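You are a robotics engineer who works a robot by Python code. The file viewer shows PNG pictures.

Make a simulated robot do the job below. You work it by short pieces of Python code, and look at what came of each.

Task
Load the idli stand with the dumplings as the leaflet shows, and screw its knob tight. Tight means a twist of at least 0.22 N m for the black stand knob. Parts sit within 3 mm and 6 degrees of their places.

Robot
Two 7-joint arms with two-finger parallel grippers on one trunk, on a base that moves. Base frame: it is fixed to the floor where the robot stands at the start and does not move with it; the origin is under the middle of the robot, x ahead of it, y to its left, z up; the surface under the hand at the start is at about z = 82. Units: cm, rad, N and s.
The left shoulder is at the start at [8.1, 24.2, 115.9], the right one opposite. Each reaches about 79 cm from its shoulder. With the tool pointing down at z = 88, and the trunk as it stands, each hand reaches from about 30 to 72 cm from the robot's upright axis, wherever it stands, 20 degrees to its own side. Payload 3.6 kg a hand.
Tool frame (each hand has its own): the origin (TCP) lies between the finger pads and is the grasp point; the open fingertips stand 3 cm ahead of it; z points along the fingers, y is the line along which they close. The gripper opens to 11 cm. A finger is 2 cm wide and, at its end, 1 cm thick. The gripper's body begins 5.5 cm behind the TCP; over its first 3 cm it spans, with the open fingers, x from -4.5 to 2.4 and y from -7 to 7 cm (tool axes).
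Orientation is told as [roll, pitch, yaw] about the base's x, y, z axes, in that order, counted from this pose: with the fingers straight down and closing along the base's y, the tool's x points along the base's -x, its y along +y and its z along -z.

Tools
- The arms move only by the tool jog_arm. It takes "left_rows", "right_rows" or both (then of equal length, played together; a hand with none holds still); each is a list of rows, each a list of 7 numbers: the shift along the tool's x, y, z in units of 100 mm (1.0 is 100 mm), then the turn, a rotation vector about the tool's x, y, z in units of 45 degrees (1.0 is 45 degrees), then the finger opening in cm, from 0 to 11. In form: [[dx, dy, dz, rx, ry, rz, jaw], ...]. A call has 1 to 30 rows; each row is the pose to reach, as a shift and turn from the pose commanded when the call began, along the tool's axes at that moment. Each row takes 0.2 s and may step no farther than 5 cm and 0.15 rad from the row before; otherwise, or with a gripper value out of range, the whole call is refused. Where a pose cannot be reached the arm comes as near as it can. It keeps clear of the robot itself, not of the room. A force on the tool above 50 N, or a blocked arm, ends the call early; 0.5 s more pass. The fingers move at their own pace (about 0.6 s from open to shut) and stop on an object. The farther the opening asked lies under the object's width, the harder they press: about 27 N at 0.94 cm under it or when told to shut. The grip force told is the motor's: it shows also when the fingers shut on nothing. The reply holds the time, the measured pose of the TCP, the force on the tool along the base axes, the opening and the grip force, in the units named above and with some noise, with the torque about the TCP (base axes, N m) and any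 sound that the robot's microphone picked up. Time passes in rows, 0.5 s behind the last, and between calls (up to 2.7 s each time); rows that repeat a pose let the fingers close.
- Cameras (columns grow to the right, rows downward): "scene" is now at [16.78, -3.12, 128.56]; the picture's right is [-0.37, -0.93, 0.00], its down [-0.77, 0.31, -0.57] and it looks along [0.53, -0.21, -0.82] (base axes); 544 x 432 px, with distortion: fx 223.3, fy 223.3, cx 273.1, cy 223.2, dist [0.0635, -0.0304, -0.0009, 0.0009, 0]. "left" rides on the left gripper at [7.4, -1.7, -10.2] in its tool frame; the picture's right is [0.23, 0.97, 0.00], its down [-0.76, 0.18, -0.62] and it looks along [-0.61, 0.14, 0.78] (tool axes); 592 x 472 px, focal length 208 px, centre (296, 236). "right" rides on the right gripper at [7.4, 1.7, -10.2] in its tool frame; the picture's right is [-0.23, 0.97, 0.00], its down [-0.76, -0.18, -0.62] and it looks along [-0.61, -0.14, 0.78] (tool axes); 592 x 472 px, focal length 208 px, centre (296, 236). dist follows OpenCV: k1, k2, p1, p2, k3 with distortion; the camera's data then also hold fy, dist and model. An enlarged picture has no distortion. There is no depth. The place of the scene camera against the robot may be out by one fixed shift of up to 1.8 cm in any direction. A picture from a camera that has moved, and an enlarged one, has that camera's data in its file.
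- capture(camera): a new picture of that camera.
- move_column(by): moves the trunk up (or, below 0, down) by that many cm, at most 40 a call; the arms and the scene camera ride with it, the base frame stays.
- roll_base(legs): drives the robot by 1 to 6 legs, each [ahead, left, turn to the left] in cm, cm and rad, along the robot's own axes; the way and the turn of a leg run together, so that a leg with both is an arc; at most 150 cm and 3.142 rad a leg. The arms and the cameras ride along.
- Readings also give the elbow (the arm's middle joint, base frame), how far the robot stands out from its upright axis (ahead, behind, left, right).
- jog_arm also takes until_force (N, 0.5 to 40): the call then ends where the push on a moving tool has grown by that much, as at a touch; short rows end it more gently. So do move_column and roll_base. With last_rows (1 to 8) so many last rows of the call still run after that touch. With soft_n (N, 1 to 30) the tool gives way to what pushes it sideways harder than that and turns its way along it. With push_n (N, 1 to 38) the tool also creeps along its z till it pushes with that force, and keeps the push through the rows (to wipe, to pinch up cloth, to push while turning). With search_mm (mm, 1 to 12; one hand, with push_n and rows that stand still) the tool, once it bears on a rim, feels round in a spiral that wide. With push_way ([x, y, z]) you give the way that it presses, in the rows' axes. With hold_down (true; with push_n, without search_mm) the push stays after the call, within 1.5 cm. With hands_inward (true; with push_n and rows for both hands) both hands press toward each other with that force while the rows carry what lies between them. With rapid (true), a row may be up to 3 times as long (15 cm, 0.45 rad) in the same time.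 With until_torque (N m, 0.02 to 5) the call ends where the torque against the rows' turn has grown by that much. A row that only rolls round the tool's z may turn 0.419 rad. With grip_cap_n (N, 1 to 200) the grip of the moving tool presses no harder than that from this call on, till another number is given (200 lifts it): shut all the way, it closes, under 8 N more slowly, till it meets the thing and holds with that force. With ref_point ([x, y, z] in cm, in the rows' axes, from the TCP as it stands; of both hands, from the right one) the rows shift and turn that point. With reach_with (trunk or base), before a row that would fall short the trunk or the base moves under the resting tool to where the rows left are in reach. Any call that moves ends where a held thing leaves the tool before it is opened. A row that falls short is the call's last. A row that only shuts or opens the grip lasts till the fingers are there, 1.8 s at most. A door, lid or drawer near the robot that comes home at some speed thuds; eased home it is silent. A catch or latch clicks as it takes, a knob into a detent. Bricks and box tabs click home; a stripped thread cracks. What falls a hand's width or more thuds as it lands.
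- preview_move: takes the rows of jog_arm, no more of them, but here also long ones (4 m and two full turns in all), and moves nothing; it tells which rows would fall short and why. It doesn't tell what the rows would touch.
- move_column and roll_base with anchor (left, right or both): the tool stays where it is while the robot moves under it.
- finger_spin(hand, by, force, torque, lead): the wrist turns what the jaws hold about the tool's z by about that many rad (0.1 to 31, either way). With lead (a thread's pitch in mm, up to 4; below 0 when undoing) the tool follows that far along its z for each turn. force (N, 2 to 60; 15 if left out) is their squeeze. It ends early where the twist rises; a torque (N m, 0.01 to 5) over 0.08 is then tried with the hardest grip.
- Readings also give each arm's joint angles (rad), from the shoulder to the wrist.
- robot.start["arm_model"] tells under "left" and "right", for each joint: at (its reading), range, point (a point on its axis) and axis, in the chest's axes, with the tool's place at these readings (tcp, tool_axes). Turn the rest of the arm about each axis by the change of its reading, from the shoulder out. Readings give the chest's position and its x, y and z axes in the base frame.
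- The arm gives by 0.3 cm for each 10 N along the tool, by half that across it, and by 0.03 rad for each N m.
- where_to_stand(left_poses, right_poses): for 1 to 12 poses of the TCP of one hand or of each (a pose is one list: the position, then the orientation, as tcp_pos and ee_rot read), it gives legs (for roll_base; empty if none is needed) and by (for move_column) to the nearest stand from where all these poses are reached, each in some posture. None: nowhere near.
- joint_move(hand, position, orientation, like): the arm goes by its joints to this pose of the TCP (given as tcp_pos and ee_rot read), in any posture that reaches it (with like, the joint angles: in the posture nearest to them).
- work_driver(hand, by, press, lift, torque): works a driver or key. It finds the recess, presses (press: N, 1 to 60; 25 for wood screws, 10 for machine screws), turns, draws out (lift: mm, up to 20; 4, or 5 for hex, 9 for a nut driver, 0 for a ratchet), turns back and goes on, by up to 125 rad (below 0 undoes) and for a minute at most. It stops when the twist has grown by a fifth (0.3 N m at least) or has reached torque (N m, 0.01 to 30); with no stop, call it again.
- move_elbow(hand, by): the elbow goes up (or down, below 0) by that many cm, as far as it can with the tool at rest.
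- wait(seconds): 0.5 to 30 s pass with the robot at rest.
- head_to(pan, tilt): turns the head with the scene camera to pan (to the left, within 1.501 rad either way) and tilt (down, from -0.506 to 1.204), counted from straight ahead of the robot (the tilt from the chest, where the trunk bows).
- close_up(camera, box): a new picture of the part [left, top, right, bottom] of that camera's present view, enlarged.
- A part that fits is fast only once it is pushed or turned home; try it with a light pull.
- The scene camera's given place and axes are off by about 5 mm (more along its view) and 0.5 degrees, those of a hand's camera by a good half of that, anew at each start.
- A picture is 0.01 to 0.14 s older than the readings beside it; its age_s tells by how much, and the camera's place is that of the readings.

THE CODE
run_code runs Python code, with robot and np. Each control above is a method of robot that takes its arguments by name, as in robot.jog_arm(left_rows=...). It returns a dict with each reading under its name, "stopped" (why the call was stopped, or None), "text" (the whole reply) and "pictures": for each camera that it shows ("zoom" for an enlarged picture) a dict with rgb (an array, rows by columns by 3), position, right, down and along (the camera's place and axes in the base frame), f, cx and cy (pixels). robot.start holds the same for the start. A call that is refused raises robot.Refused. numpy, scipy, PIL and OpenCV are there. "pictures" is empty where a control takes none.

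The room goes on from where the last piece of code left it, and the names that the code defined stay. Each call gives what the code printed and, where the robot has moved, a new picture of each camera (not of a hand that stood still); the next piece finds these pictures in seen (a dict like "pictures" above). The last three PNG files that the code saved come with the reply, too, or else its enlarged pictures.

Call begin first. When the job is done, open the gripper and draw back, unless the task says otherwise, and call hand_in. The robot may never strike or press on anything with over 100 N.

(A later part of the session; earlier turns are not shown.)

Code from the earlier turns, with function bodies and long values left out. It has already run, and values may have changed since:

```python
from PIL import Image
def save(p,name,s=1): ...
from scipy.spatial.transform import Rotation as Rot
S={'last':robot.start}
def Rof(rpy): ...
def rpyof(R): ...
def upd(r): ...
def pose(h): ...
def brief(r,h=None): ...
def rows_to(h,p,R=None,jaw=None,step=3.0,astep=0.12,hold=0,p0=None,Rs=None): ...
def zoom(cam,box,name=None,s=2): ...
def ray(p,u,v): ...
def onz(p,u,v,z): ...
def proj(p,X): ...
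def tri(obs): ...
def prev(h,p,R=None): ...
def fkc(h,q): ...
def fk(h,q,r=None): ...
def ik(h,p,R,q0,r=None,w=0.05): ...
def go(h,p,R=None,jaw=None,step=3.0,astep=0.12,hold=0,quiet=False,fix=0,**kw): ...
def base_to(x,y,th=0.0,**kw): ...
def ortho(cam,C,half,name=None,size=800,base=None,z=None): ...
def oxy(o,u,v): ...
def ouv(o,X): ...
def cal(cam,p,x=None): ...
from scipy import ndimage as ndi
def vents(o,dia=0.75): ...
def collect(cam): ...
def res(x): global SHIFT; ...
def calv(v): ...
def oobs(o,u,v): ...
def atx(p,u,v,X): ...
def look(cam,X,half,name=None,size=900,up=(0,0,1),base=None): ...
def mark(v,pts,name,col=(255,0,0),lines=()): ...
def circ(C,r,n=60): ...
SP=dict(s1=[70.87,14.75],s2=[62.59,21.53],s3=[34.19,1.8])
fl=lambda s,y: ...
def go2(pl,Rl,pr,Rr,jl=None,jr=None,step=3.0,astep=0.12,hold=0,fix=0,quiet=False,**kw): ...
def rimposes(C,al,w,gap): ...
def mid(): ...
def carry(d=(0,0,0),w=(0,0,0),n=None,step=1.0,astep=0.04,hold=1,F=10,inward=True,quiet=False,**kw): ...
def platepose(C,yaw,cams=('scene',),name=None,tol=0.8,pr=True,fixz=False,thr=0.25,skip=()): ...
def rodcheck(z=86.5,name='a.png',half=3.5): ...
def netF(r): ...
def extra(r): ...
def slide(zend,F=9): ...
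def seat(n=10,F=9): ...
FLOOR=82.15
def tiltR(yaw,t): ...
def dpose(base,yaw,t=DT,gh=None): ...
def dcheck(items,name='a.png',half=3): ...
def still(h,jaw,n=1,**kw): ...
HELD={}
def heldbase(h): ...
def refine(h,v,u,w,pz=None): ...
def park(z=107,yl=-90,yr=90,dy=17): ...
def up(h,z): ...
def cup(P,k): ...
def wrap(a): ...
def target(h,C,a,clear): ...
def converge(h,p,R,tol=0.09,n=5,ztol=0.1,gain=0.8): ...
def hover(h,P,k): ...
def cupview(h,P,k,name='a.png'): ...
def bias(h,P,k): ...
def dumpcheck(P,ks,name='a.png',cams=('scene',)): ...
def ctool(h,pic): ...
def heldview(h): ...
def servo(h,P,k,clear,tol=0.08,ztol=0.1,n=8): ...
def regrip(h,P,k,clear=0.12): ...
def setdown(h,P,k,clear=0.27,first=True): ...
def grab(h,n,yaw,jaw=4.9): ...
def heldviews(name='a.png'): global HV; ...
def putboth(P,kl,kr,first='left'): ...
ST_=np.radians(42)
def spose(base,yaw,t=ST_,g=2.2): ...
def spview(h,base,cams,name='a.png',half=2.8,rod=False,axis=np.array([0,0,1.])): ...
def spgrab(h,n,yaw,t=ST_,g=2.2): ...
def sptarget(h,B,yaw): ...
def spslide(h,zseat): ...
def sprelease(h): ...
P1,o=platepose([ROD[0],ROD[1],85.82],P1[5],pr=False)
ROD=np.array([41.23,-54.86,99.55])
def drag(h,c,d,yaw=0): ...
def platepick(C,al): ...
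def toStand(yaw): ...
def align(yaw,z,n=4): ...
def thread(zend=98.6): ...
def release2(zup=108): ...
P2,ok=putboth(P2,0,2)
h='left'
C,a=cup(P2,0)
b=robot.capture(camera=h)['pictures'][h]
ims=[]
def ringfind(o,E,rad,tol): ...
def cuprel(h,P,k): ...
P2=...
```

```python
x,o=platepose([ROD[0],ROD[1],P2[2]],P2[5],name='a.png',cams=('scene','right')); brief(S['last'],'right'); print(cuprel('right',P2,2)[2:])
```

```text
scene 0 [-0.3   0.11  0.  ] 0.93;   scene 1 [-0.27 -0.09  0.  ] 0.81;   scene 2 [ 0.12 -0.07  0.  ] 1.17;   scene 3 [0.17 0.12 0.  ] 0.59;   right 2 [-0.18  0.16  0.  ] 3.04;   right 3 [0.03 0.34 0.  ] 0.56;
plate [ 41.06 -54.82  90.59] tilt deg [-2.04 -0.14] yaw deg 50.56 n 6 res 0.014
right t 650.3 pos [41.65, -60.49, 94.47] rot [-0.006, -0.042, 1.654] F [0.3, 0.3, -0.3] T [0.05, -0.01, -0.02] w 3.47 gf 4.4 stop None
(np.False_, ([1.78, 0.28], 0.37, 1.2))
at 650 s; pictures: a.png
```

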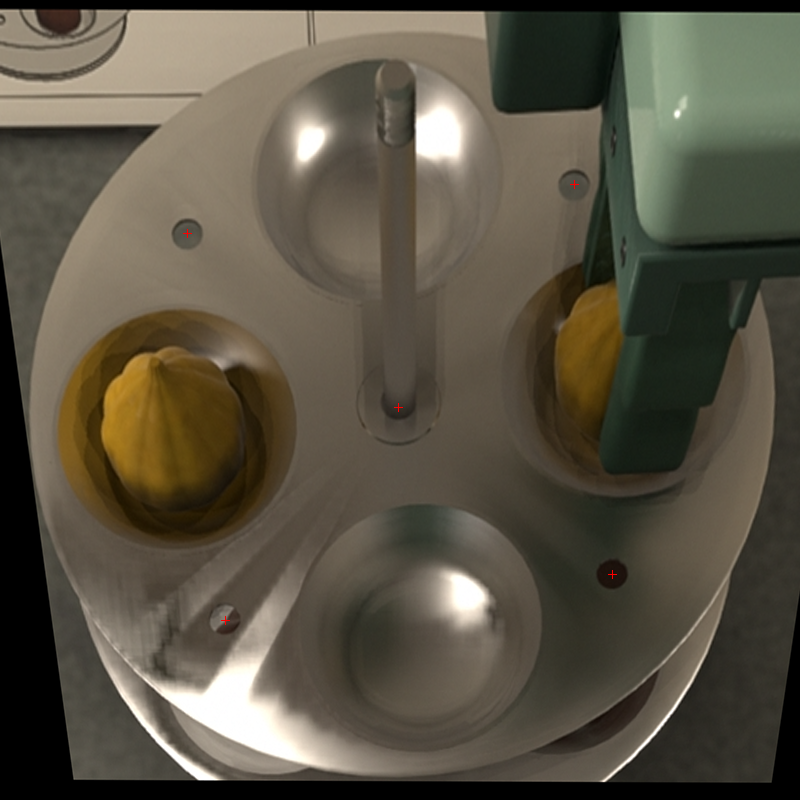

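```python
def tiltedP(x,k):
    P=x.copy(); a=x[5]+np.pi/4+k*np.pi/2; u=np.array([np.cos(a),np.sin(a),0]); R=Rot.from_rotvec([x[3],x[4],0]).as_matrix()
    P[2]=x[2]+(R@(5.3*u))[2]; return P,(R@np.array([0,0,-1.35]))[:2]
Pt,sh=tiltedP(x,2); print(Pt,sh)
HELD['right']['b']-=pose('right')[1].T@np.r_[sh,0]
if setdown('right',Pt,2,clear=0.25):
    park(108,-90,90,20); P2,o=platepose([ROD[0],ROD[1],P2[2]],x[5],pr=False); P2[2]=90.46; vs=dumpcheck(P2,[0,2])
```

```text
[ 41.06 -54.82  90.77  -0.04  -0.     0.88] [ 0.   -0.05]
right servo [ 0.03 -0.1   0.1 ] 1 ([2.08, 0.25], -0.11, -0.1)
right servo [0.02 0.01 0.04] 1 ([1.62, 0.14], -0.17, 0.0)
after ([3.26, 0.07], -0.35, 0.7)

plate [ 41.13 -54.86  90.48] tilt deg [ 0.01 -0.18] yaw deg 50.62 n 4 res 0.003
at 657 s; pictures: scene, right, left, a.png
```

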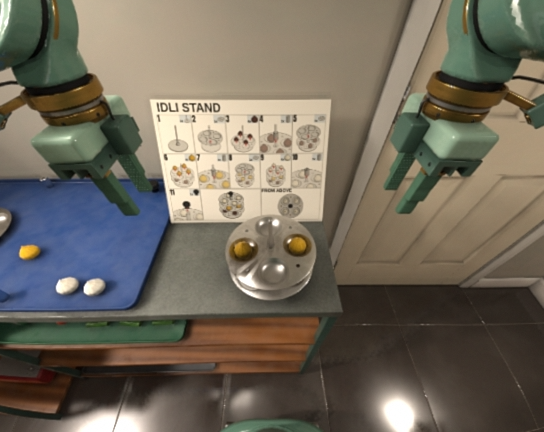

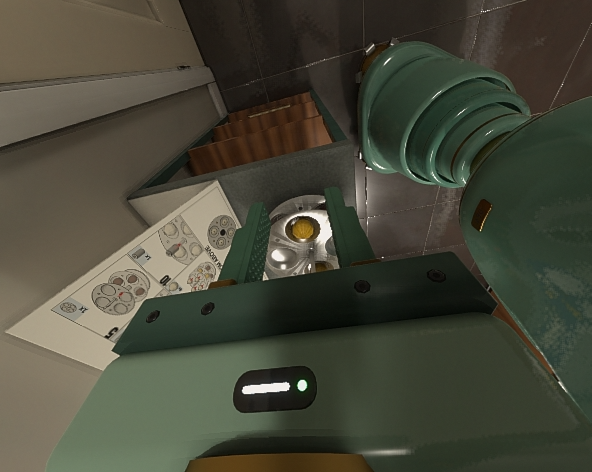

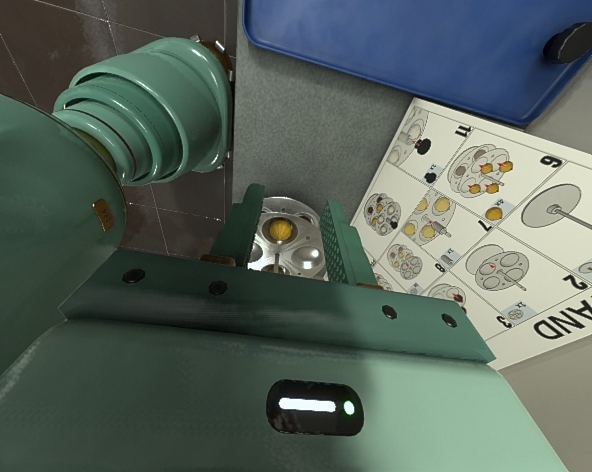

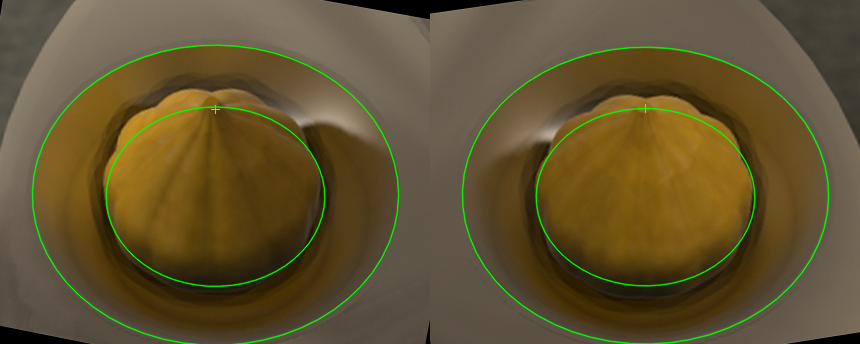

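```python
base_to(-5,0)
grab('left','y2',-5); 
go('left',[40,24,104],pose('left')[1],quiet=True)
grab('right','y3',60); heldviews()
```

```text
base [-4.66, -0.1, -0.017] None
left err [ 0.   -0.04 -0.05] iters 1
left w 3.47 gf 4.0
base in tool [0.1 0.  4.3]
w 3.47
right err [-0.06  0.06  0.14] iters 0
right w 3.47 gf 3.9
base in tool [0.09 0.   4.22]
w 3.47
at 686 s; pictures: scene, right, left, a.png
```

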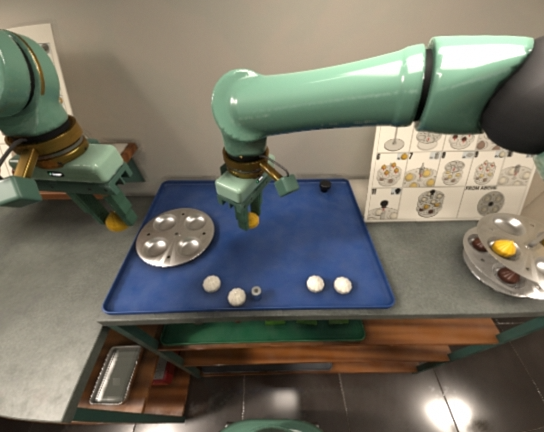

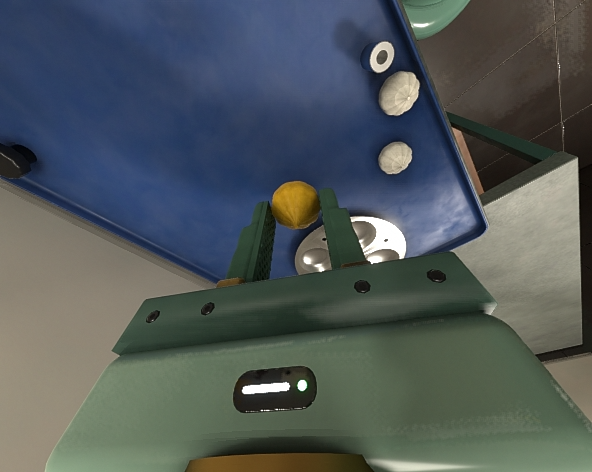

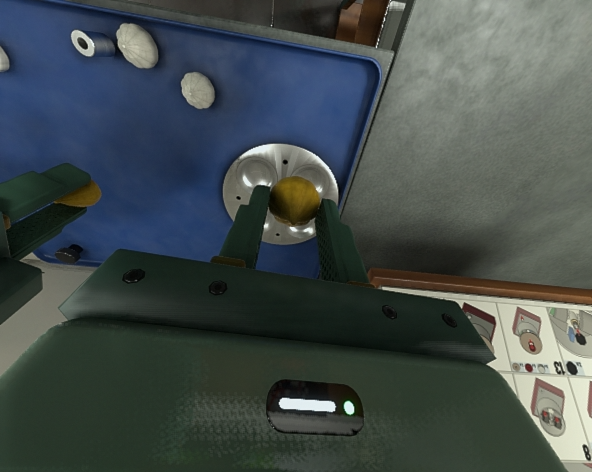

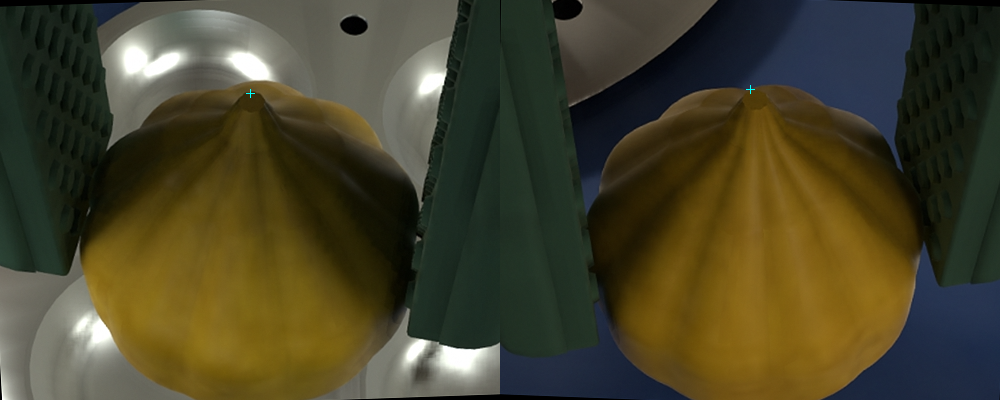

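```python
def putboth(P,seq):
    z=P[2]; x=P
    for h,k in seq:
        x,o=platepose([ROD[0],ROD[1],z],x[5],pr=False,thr=0.12)
        if np.degrees(np.linalg.norm(x[3:5]))<0.8: x,o=platepose([ROD[0],ROD[1],z],x[5],pr=False,thr=0.12,fixz=True)
        Pt,sh=tiltedP(x,k)
        if not hover(h,Pt,k): return Pt,False
        HELD[h]['b']-=pose(h)[1].T@np.r_[sh,0]
        if not setdown(h,Pt,k): print('setdown failed',h); return Pt,False
        park(max(108,z+17),-90,90,20)
    P,o=platepose([ROD[0],ROD[1],z],x[5],pr=False,thr=0.12); P[2]=z; return P,True
refine('left',HV['left'],251,102,HV['left']['tool']); refine('right',HV['right'],255,100,HV['right']['tool'])
park(108,-90,90,20); base_to(-4,-54.8)
Pn,ok=putboth(P2,[('left',3),('right',1)]); print(ok)
if ok: P2=Pn; vs=dumpcheck(P2,[0,3,1,2])
```

```text
left base in tool [ 0.2  -0.03  4.3 ]
right base in tool [ 0.22 -0.02  4.21]
base [-2.72, -55.17, 0.013] None

plate [ 41.14 -54.87  90.45] tilt deg [ 0.06 -0.22] yaw deg 50.64 n 4 res 0.003

plate [ 41.14 -54.87  90.46] tilt deg [ 0. -0.] yaw deg 50.63 n 4 res 0.012
left err [ 0.06 -0.02 -0.1 ] iters 4
left servo [-0.03 -0.05 -0.07] 1 ([0.4, 0.32], 0.02, 0.3)
bad vents ([0.27, 0.26], 0.45, -0.7)
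setdown failed left
False
at 707 s; pictures: scene, right, left, 1116_zoom.png, 1119_zoom.png, 1120_zoom.png
```

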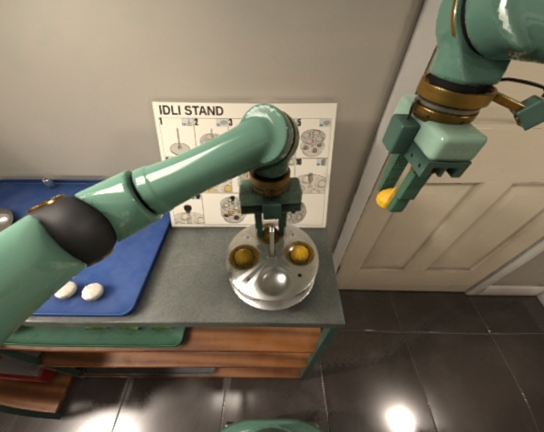

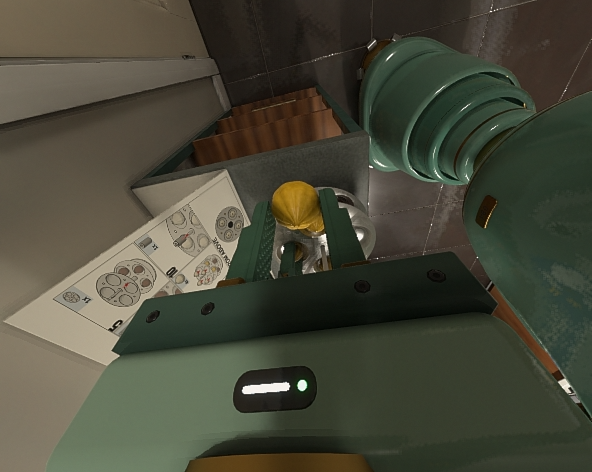

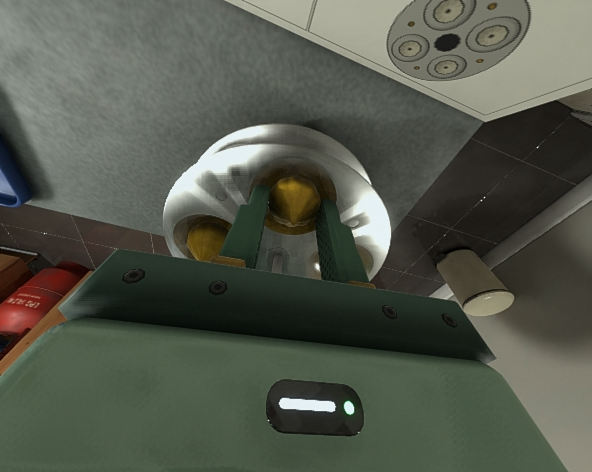

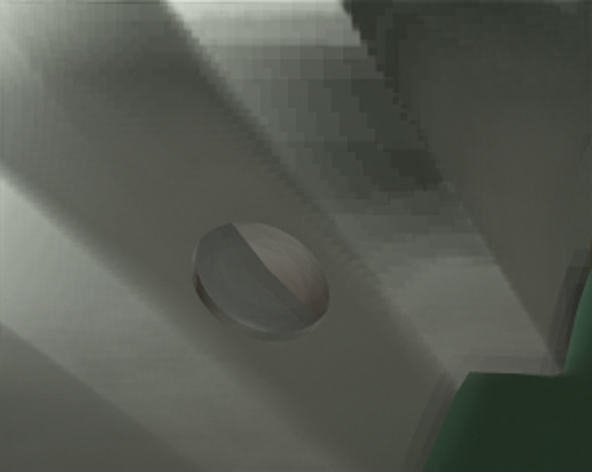

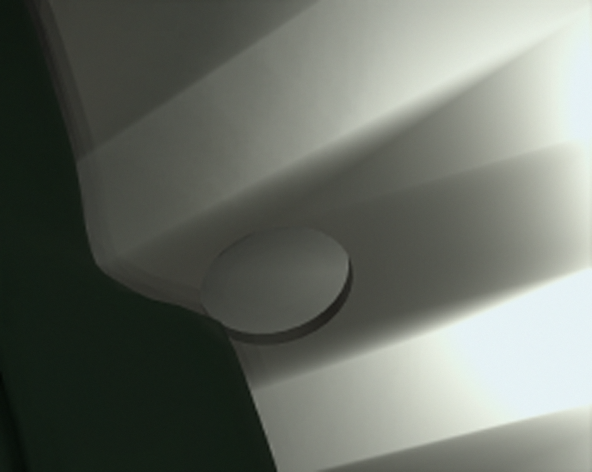

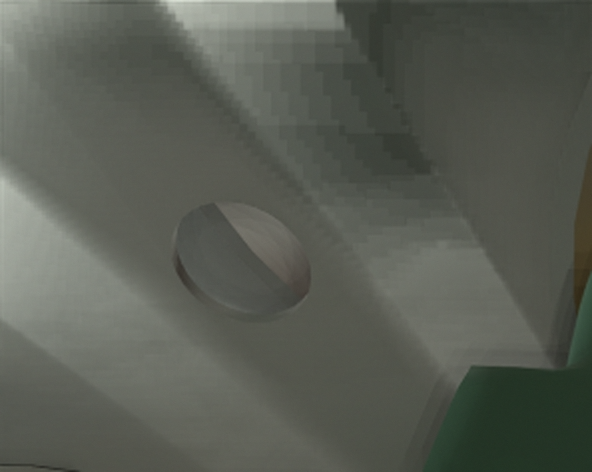

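```python
def cuprel(h,P,k):
    C,a=cup(P,k); b=robot.capture(camera=h)['pictures'][h]; rays=[]; scs=[]; offs=[]
    for s in (-1,1):
        E=np.array([P[0]+7.01*np.cos(a+s*np.pi/4),P[1]+7.01*np.sin(a+s*np.pi/4),P[2]])
        o=ortho(h,E,1.6,size=128,base=b); X,sc=ringfind(o,E,0.375,0.45); rays.append(ray(o['zc'],*proj(o['zc'],X))); scs.append(round(float(sc),2)); offs.append(X-E)
    def pts(z): return [o+d*(z-o[2])/d[2] for o,d in rays]
    zs=np.linspace(P[2]-.6,P[2]+.6,121); z=zs[np.argmin([abs(np.linalg.norm(np.subtract(*pts(z)))-7.01*2**.5) for z in zs])]
    z2=0.5*(z+P[2]); A_,B_=pts(z2); m=(A_+B_)/2; t=(B_-A_)/np.linalg.norm(B_-A_); u=np.array([t[1],-t[0],0])
    Cs=m+u*(5.735-7.01/2**.5); dy=float(np.degrees(wrap(np.arctan2(u[1],u[0])-a)).round(1))
    ok=abs(z-P[2])<0.22 and min(scs)>0.07 and abs(dy)<2; how='two'
    if not ok:
        j=1 if h=='left' else 0; Cs=C+offs[j]; ok=scs[j]>0.15 and np.linalg.norm(offs[j])<0.35; how='one'
    return Cs,ctool(h,b),ok,(scs,round(float(z-P[2]),2),dy,how,(Cs-C).round(2))
print(cuprel('left',Pn,3)[2:])
if setdown('left',Pn,3,first=False):
    park(108,-90,90,20); Pn,ok=putboth(P2,[('right',1)])
    if ok: P2=Pn; vs=dumpcheck(P2,[0,3,1,2])
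```

```text
(True, ([0.3, 0.25], 0.01, 0.1, 'two', array([ 0.03, -0.01,  0.01])))
left servo [-0.03  0.02  0.01] 3 ([0.28, 0.24], 0.41, -0.7, 'one', array([0.06, 0.04, 0.  ]))
after ([0.19, 0.25], 0.58, 0.5, 'one', array([0.08, 0.02, 0.  ]))

plate [ 41.14 -54.87  90.46] tilt deg [-0.05 -0.07] yaw deg 50.45 n 4 res 0.002

plate [ 41.15 -54.87  90.46] tilt deg [-0. -0.] yaw deg 50.47 n 4 res 0.007
right err [ 0.05  0.07 -0.  ] iters 4
right servo [ 0.02  0.13 -0.18] 1 ([0.33, 0.24], -0.11, -0.3, 'two', array([ 0.2 ,  0.14, -0.05]))
right servo [-0.06  0.02 -0.  ] 2 ([0.28, 0.22], 0.04, 0.1, 'two', array([0.02, 0.16, 0.02]))
after ([0.33, 0.25], -0.09, -0.3, 'two', array([ 0.03,  0.14, -0.05]))

plate [ 41.15 -54.88  90.44] tilt deg [ 0.02 -0.23] yaw deg 50.5 n 4 res 0.003
at 737 s; pictures: scene, right, left, a.png
```

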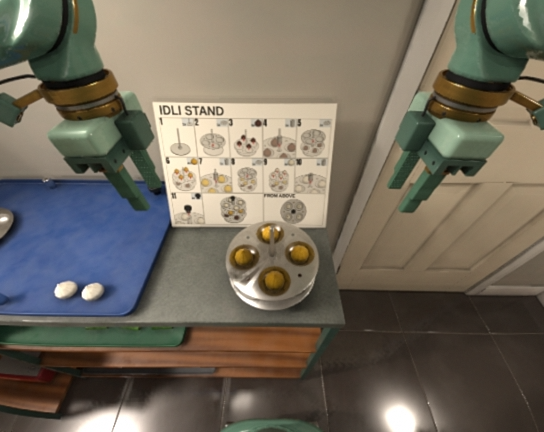

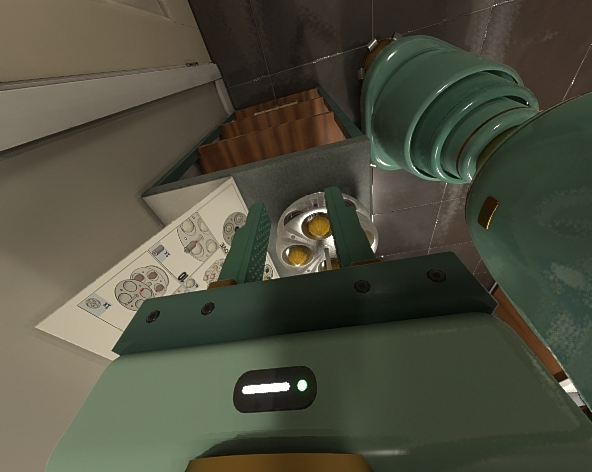

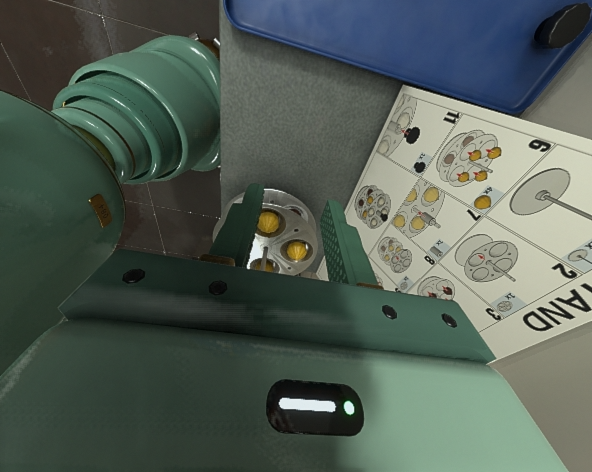

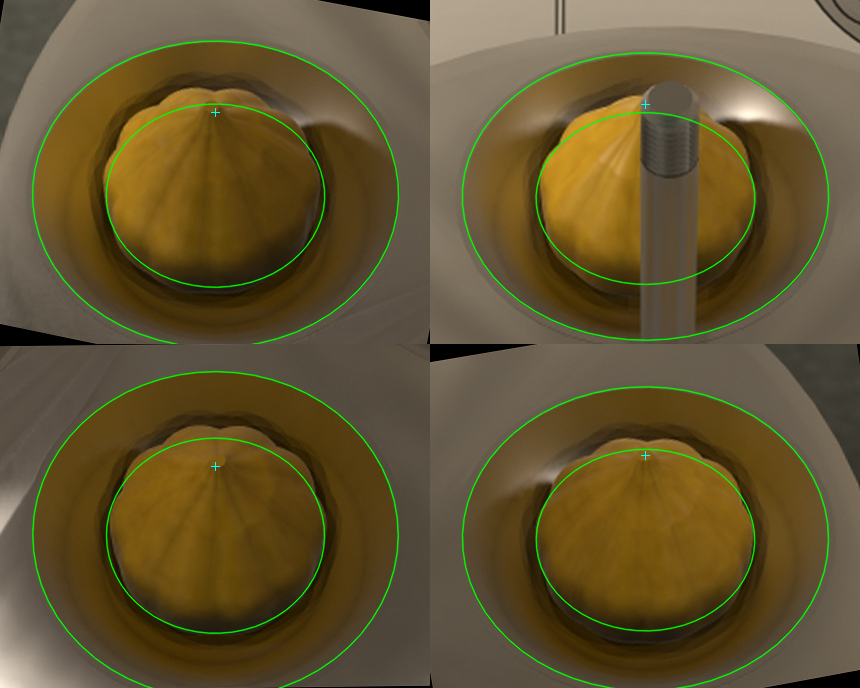

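```python
go2([43,-42,103],tiltR(np.radians(-90),np.radians(25)),[43,-68,103],tiltR(np.radians(90),np.radians(25)),jl=11,jr=11,quiet=True); upd(robot.wait(seconds=.5))
vs=dumpcheck(P2,[0,3,1,2],cams=('left',))
P1[:2]=P2[:2]
ims=[]
for cam in ('left','right'):
    v=look(cam,[P2[0],P2[1],86.5],10.5,size=700)
    ims.append(mark(v,[cup(P1,k)[0]+[0,0,2.27] for k in range(4)],None,col=(0,255,255),lines=[circ(cup(P1,k)[0],3.09) for k in range(4)]))
Image.fromarray(np.hstack(ims)).save('b.png')
```

```text
at 739 s; pictures: scene, right, left, a.png, b.png
```

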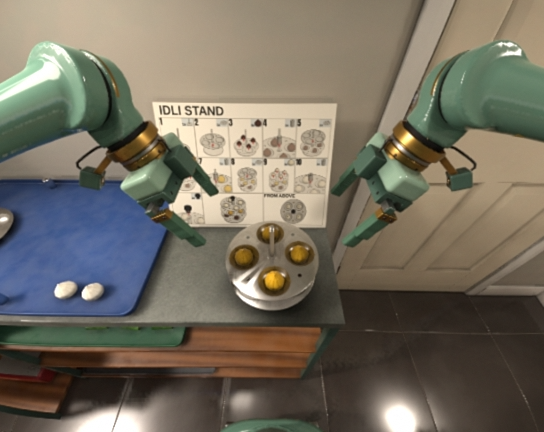

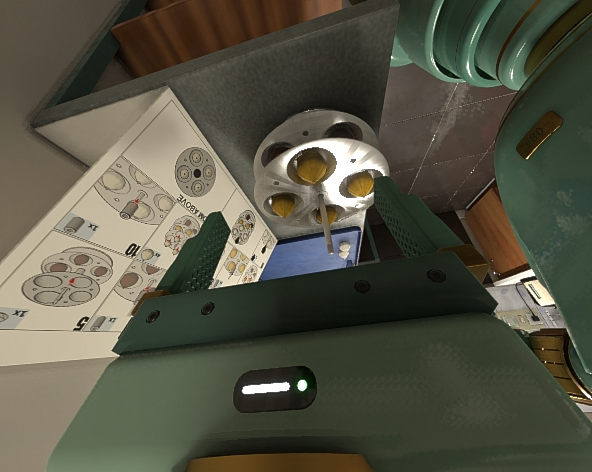

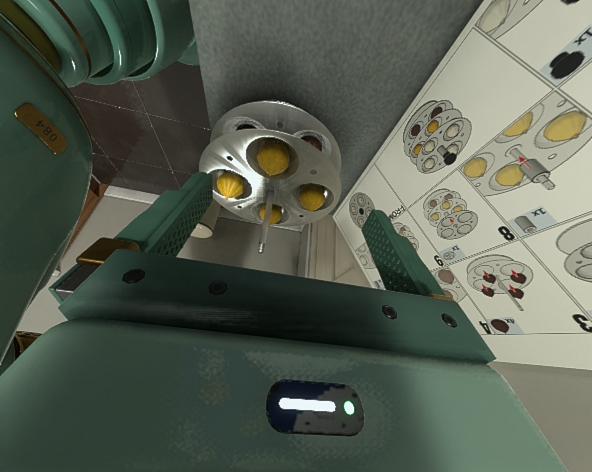

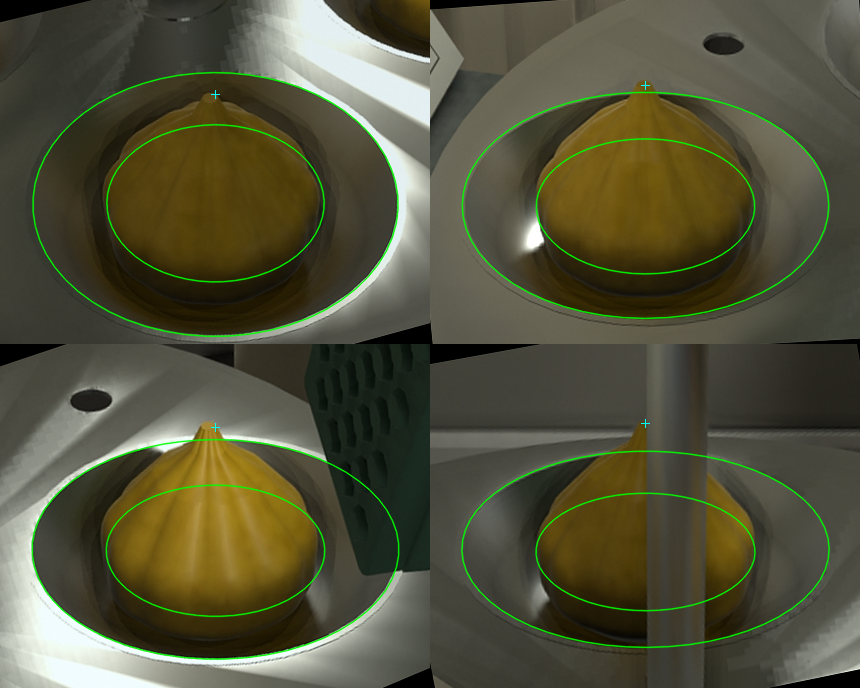

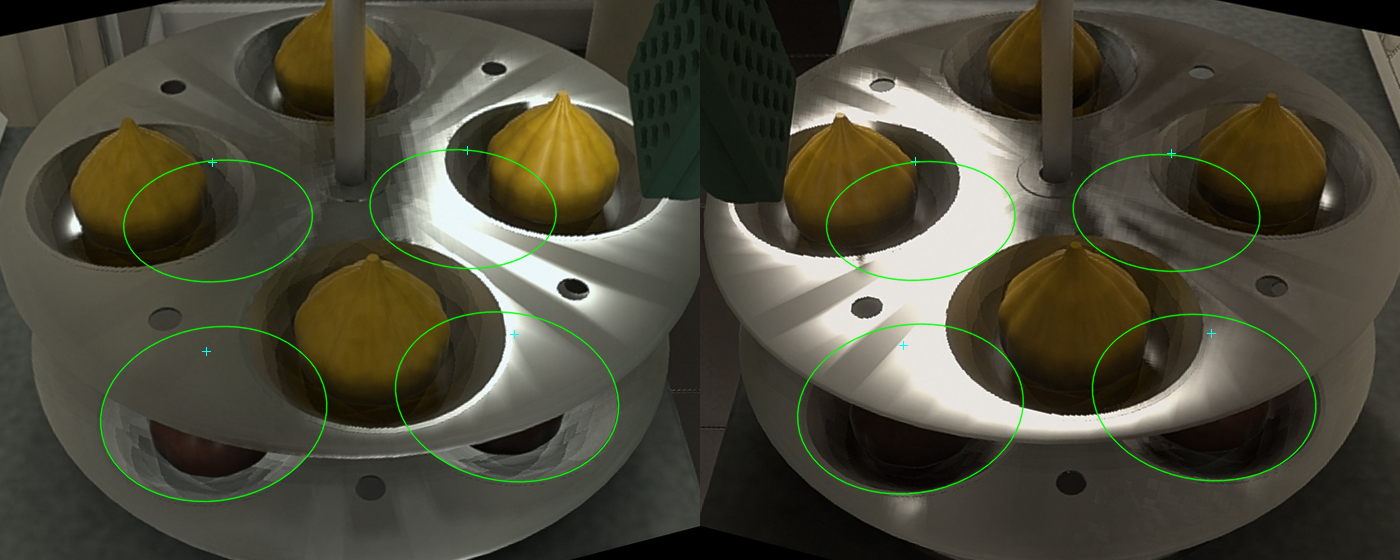

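```python
park(108,-90,90,20)
v=look('scene',ROD,1.5,size=400); o=ortho('scene',ROD,1.2,size=160); X,sc=ringfind(o,ROD,0.29,0.4); print('rod top',X,sc); rodim=mark(o,[X],None)
base_to(1.5,2)
p,R=spose(SP['s1']+[FLOOR],0)
go('left',[52,16,104],R,jaw=3.8,quiet=True); go('left',p+[0,0,4.5],R,fix=1)
vs=spview('left',SP['s1']+[FLOOR],('left',)); Image.fromarray(rodim).resize((320,320)).save('b.png')
```

```text
rod top [ 41.25 -54.86  99.55] 0.32432625199276777
base [1.69, 1.74, -0.0] None
left t 750.8 pos [69.45, 14.52, 90.27] rot [0.004, -0.725, 0.0] F [0.3, -0.4, -0.3] T [-0.01, 0.0, 0.01] w 3.77 gf 0.1 stop None
at 751 s; pictures: scene, right, left, a.png, b.png
```

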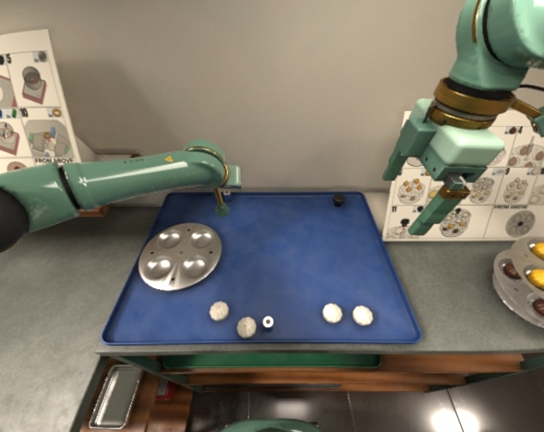

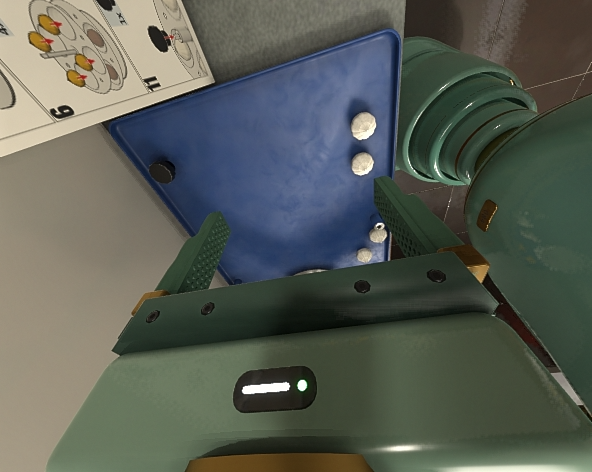

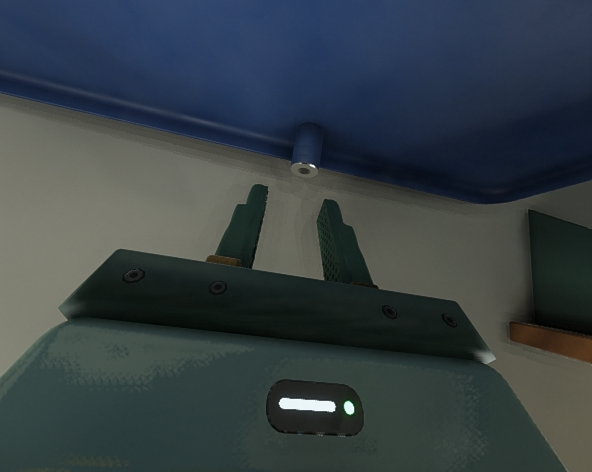

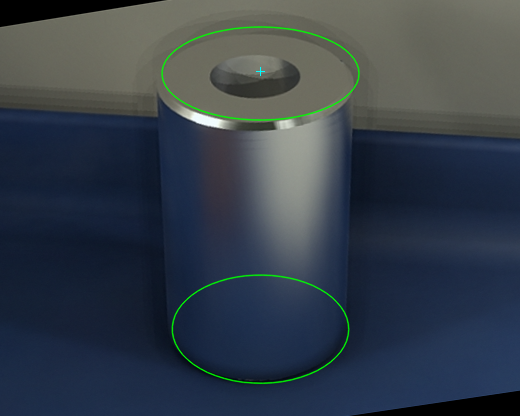

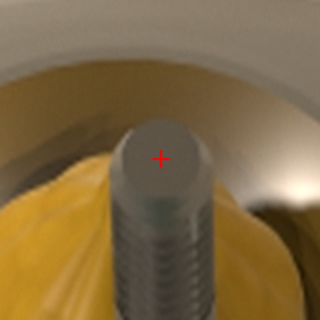

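```python
ROD=np.array([41.2,-54.86,99.58])
if spgrab('left','s1',0):
    go('left',[52,16,104],pose('left')[1],quiet=True)
    go('left',[47,16,110],tiltR(np.radians(-90),ST_),quiet=True)
    base_to(-4,-52)
    p,R=sptarget('left',ROD+[0,0,0.7],-129.5)
    go('left',p+[0,2,4],R,quiet=True); go('left',p,R,step=1,quiet=True); converge('left',p,R); print(S['last']['left_joint angles'])
    vs=spview('left',heldbase('left'),('left','scene'),rod=True,half=3.5)
```

```text
left t 753.8 pos [69.56, 14.8, 85.9] rot [0.004, -0.734, -0.008] F [0.5, 0.5, -0.4] T [-0.04, -0.02, 0.04] w 3.77 gf 0.1 stop None
left err [-0.03 -0.05 -0.07] iters 0
left t 755.9 pos [69.51, 14.78, 85.84] rot [-0.003, -0.739, -0.003] F [-0.8, 0.2, 0.6] T [-0.02, -0.04, -0.03] w 1.92 gf 10.8 stop None
{'b': array([1.45, 0.  , 3.65]), 'up': array([-0.67,  0.  , -0.74])}
base [-4.52, -49.48, -0.001] None
left err [ 0.01  0.05 -0.04] iters 3
[1.6, 0.253, -1.33, 1.361, 2.616, -1.737, -0.63]
at 772 s; pictures: scene, right, left, a.png
```

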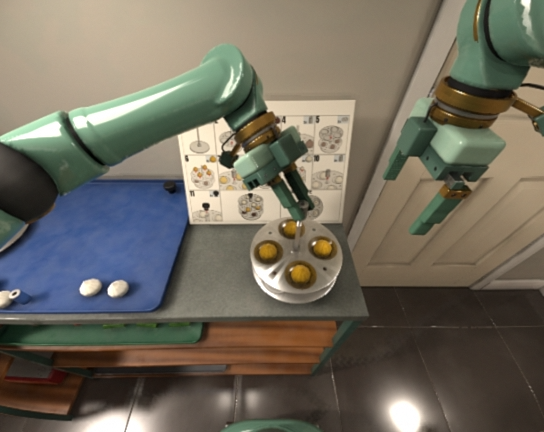

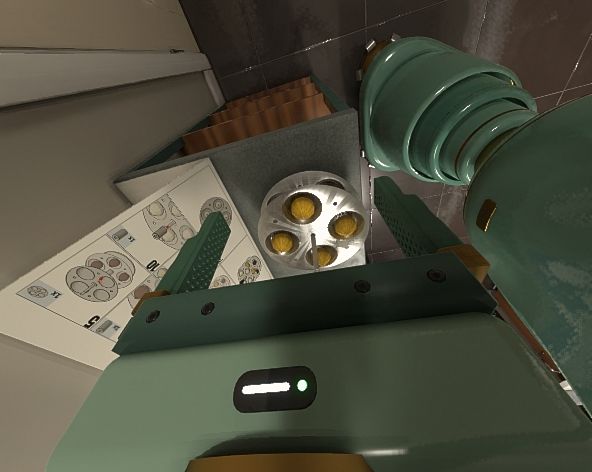

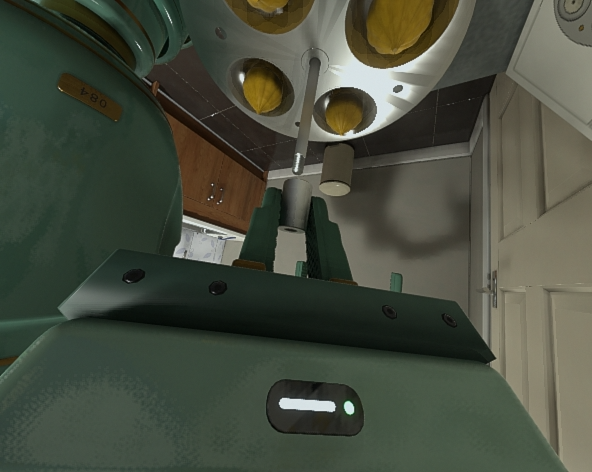

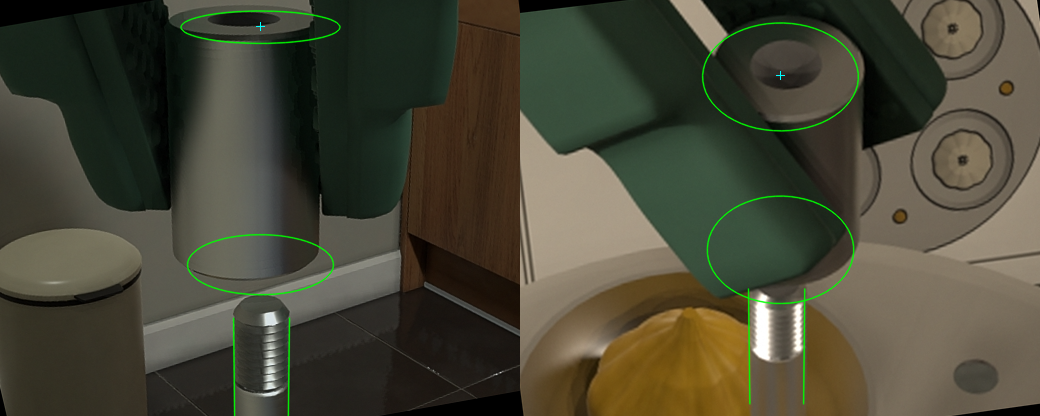

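```python
def corr(vs,dpx,half=3.5):
    A_=np.array([v['right'][:2] for v in vs]); d=np.linalg.lstsq(A_,np.array(dpx)*2*half/520,rcond=None)[0]; return np.r_[d,0]
d=corr(vs,[16,-9]); print(d)
pp,RR=pose('left'); converge('left',pp+d+[0,0,-.3],RR,tol=.05,ztol=.2,n=6)
vs=spview('left',heldbase('left'),('left','scene'),rod=True,half=3.5)
```

```text
[-0.16  0.15  0.  ]
left err [-0.03 -0.   -0.11] iters 3
at 773 s; pictures: scene, a.png
```

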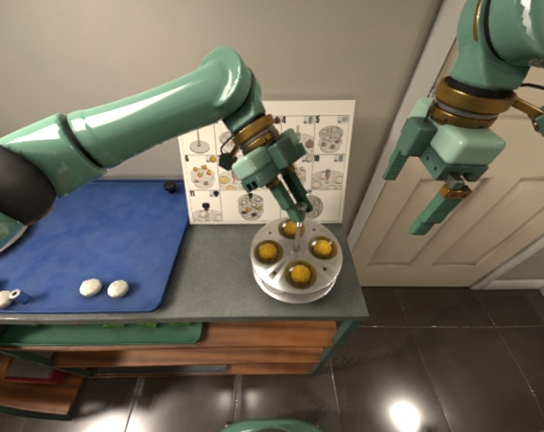

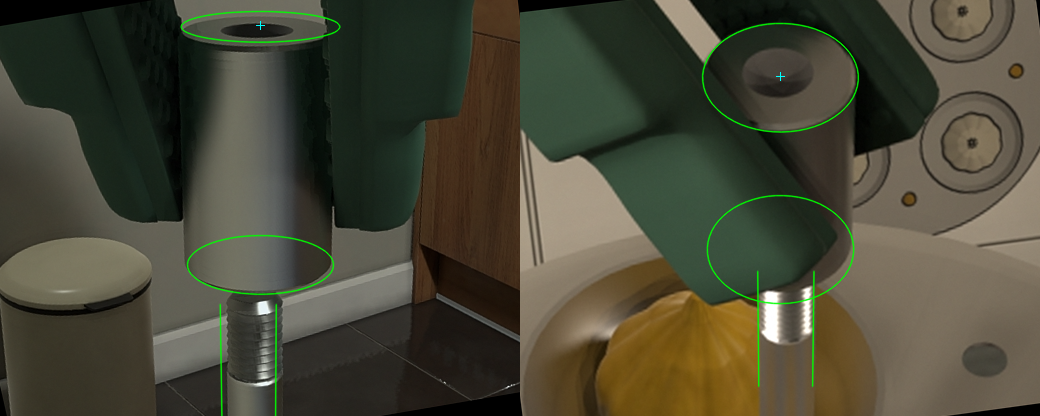

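```python
d=corr(vs,[-3,8]); print(d)
pp,RR=pose('left'); r=go('left',pp+d*.9,RR,hold=2)
vs=spview('left',heldbase('left'),('left','scene'),rod=True,half=3.5)
```

```text
[-0.02 -0.11  0.  ]
left t 773.9 pos [42.01, -53.84, 103.63] rot [0.002, -0.742, -2.262] F [-0.2, -0.5, -0.5] T [0.03, 0.03, -0.03] w 1.92 gf 10.2 stop None
at 774 s; pictures: scene, a.png
```

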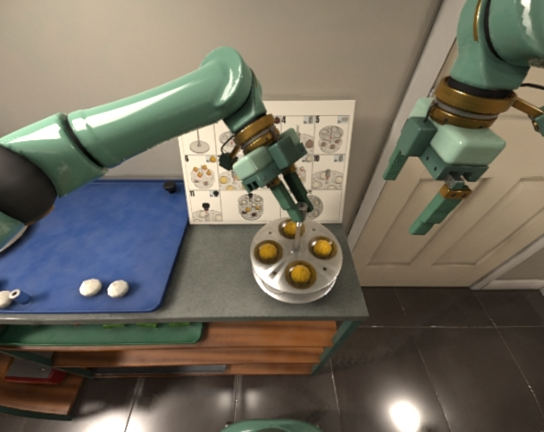

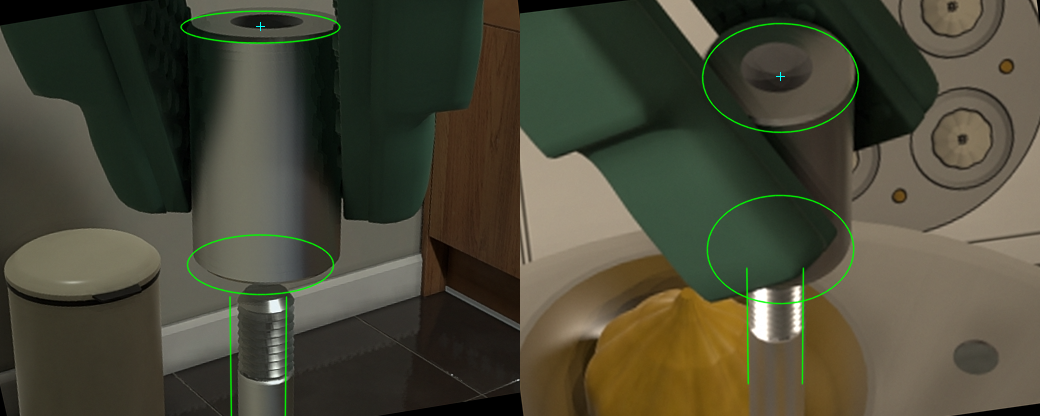

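```python
h='left'; pp,RR=pose(h)
r=go(h,pp+[0,0,-2.4],RR,step=.15,hold=3,until_force=3.5)
if not r['stopped']:
    ok=spslide('left',90.4); print(ok)
vs=spview('left',heldbase('left'),('left','scene'),half=4)
```

```text
>> stopped in row 14 (left hand): the force on the tool changed by as much as was asked; the commanded pose now lies on the row's line, as far along as the tool got
left t 777.2 pos [41.99, -53.7, 102.01] rot [0.002, -0.742, -2.262] F [1.4, 0.4, -0.5] T [0.0, -0.08, 0.01] w 1.92 gf 10.4 stop stopped in row 14 (left hand): the force on the tool changed by as much as was asked; the commanded pose now lies on the row's line, as far along as the tool got
at 777 s; pictures: scene, left, a.png
```

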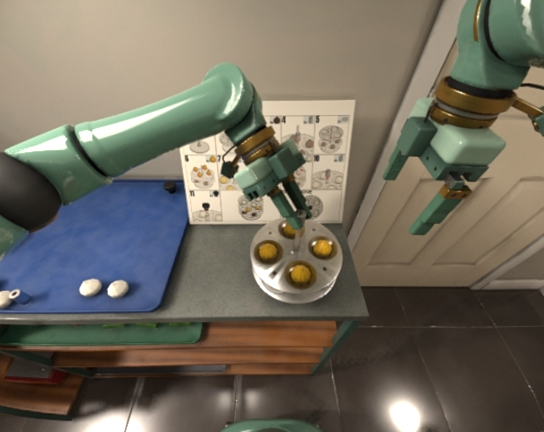

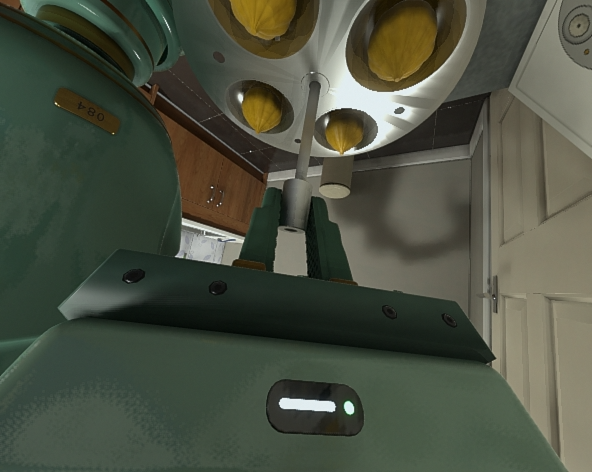

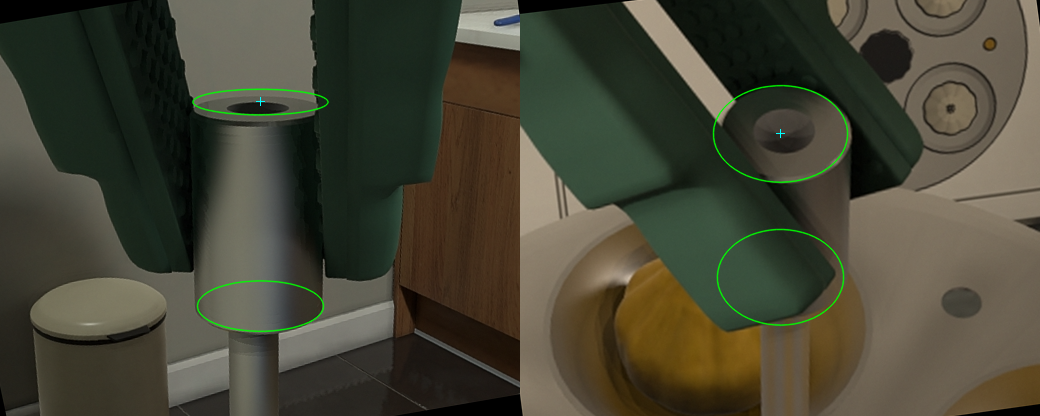

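```python
upd(robot.wait(seconds=.8)); print(S['last']['left_mean force'])
ok=spslide('left',90.4); print(ok)
vs=spview('left',heldbase('left'),('left','scene'),half=4)
```

```text
[1.18, 0.13, -0.53]
  >> stopped in row 2 (left hand): the force on the tool changed by as much as was asked; the commanded pose now lies on the row's line, as far along as the tool got
[ 41.11 -54.81  98.36] None
False
at 779 s; pictures: scene, a.png
```

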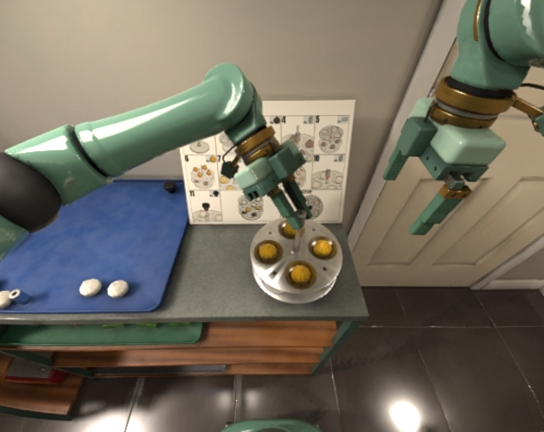

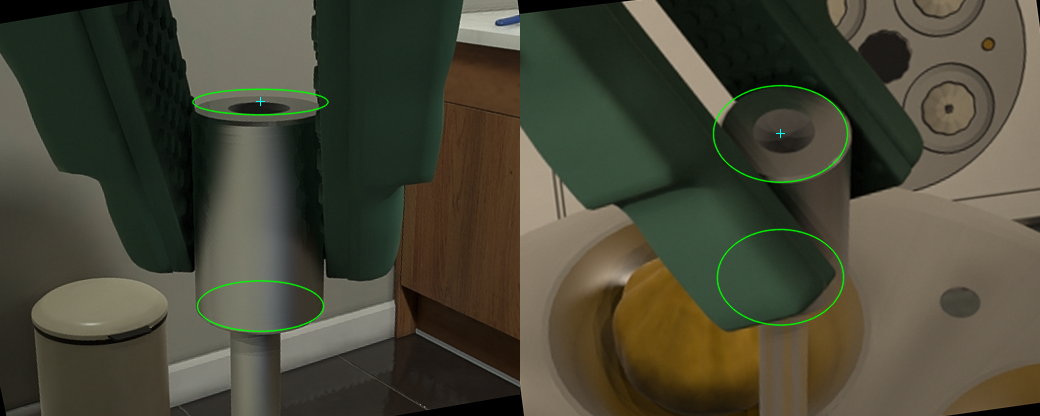

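```python
pp,RR=pose(h); r=go(h,pp+[0.07,-0.04,0.15],RR,hold=4); print(r['left_mean force'])
pp,RR=pose(h); r=go(h,pp+[0,0,-0.9],RR,step=.12,hold=3,until_force=3.5); print(heldbase(h))
if not r['stopped']:
    ok=spslide('left',90.4); print(ok)
vs=spview('left',heldbase('left'),('left','scene'),half=4)
```

```text
left t 780.0 pos [42.01, -53.79, 102.16] rot [0.001, -0.744, -2.261] F [1.0, 0.0, 0.6] T [-0.01, 0.02, 0.06] w 1.92 gf 11.3 stop None
[0.24, 0.11, -0.13]
  >> stopped in row 4 (left hand): the force on the tool changed by as much as was asked; the commanded pose now lies on the row's line, as far along as the tool got
left t 781.4 pos [42.02, -53.92, 101.88] rot [0.0, -0.744, -2.261] F [-0.9, 0.0, 0.7] T [0.03, 0.05, 0.01] w 1.92 gf 10.7 stop stopped in row 4 (left hand): the force on the tool changed by as much as was asked; the commanded pose now lies on the row's line, as far along as the tool got
[ 41.13 -55.    98.22]
at 781 s; pictures: scene, a.png
```

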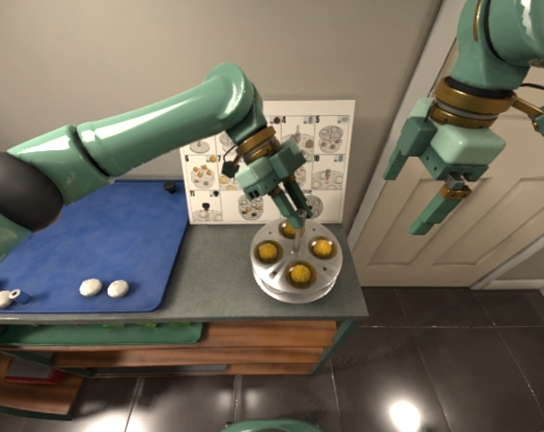

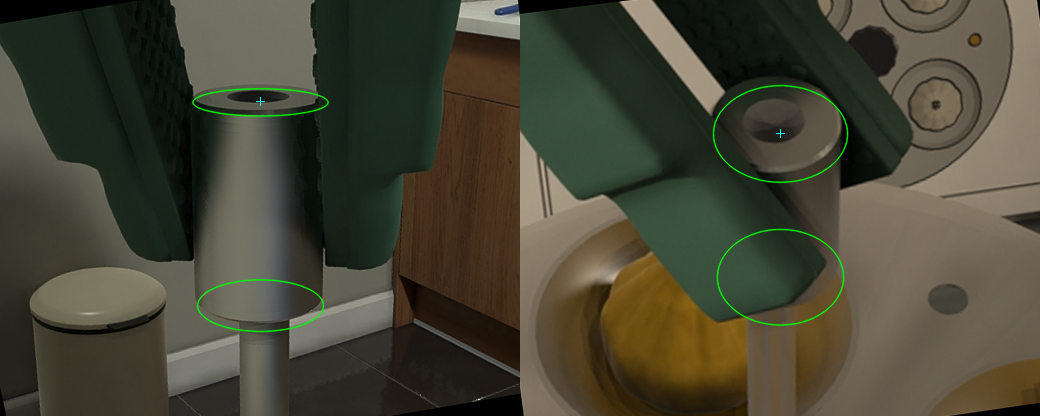

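```python
d=corr(vs,[4,-1],half=4); print(d)
pp,RR=pose(h); r=go(h,pp+d+[0,0,0.03],RR,hold=3); print(r['left_mean force'])
for i in range(4):
    pp,RR=pose(h); r=go(h,pp+[0,0,-0.1],RR,hold=4,quiet=True); print(heldbase(h),r['left_mean force'])
    if r['left_mean force'][2]>1.5: break
vs=spview('left',heldbase('left'),('left','scene'),half=4)
```

```text
[-0.06  0.03  0.  ]
left t 782.3 pos [42.09, -53.85, 102.07] rot [0.001, -0.744, -2.261] F [0.3, 0.0, -0.4] T [-0.02, -0.03, -0.01] w 1.92 gf 10.6 stop None
[-0.1, 0.15, -0.06]
[ 41.04 -54.97  98.38] [0.23, 0.47, 0.07]
[ 41.02 -54.97  98.35] [0.76, 0.2, 2.51]
at 785 s; pictures: scene, a.png
```

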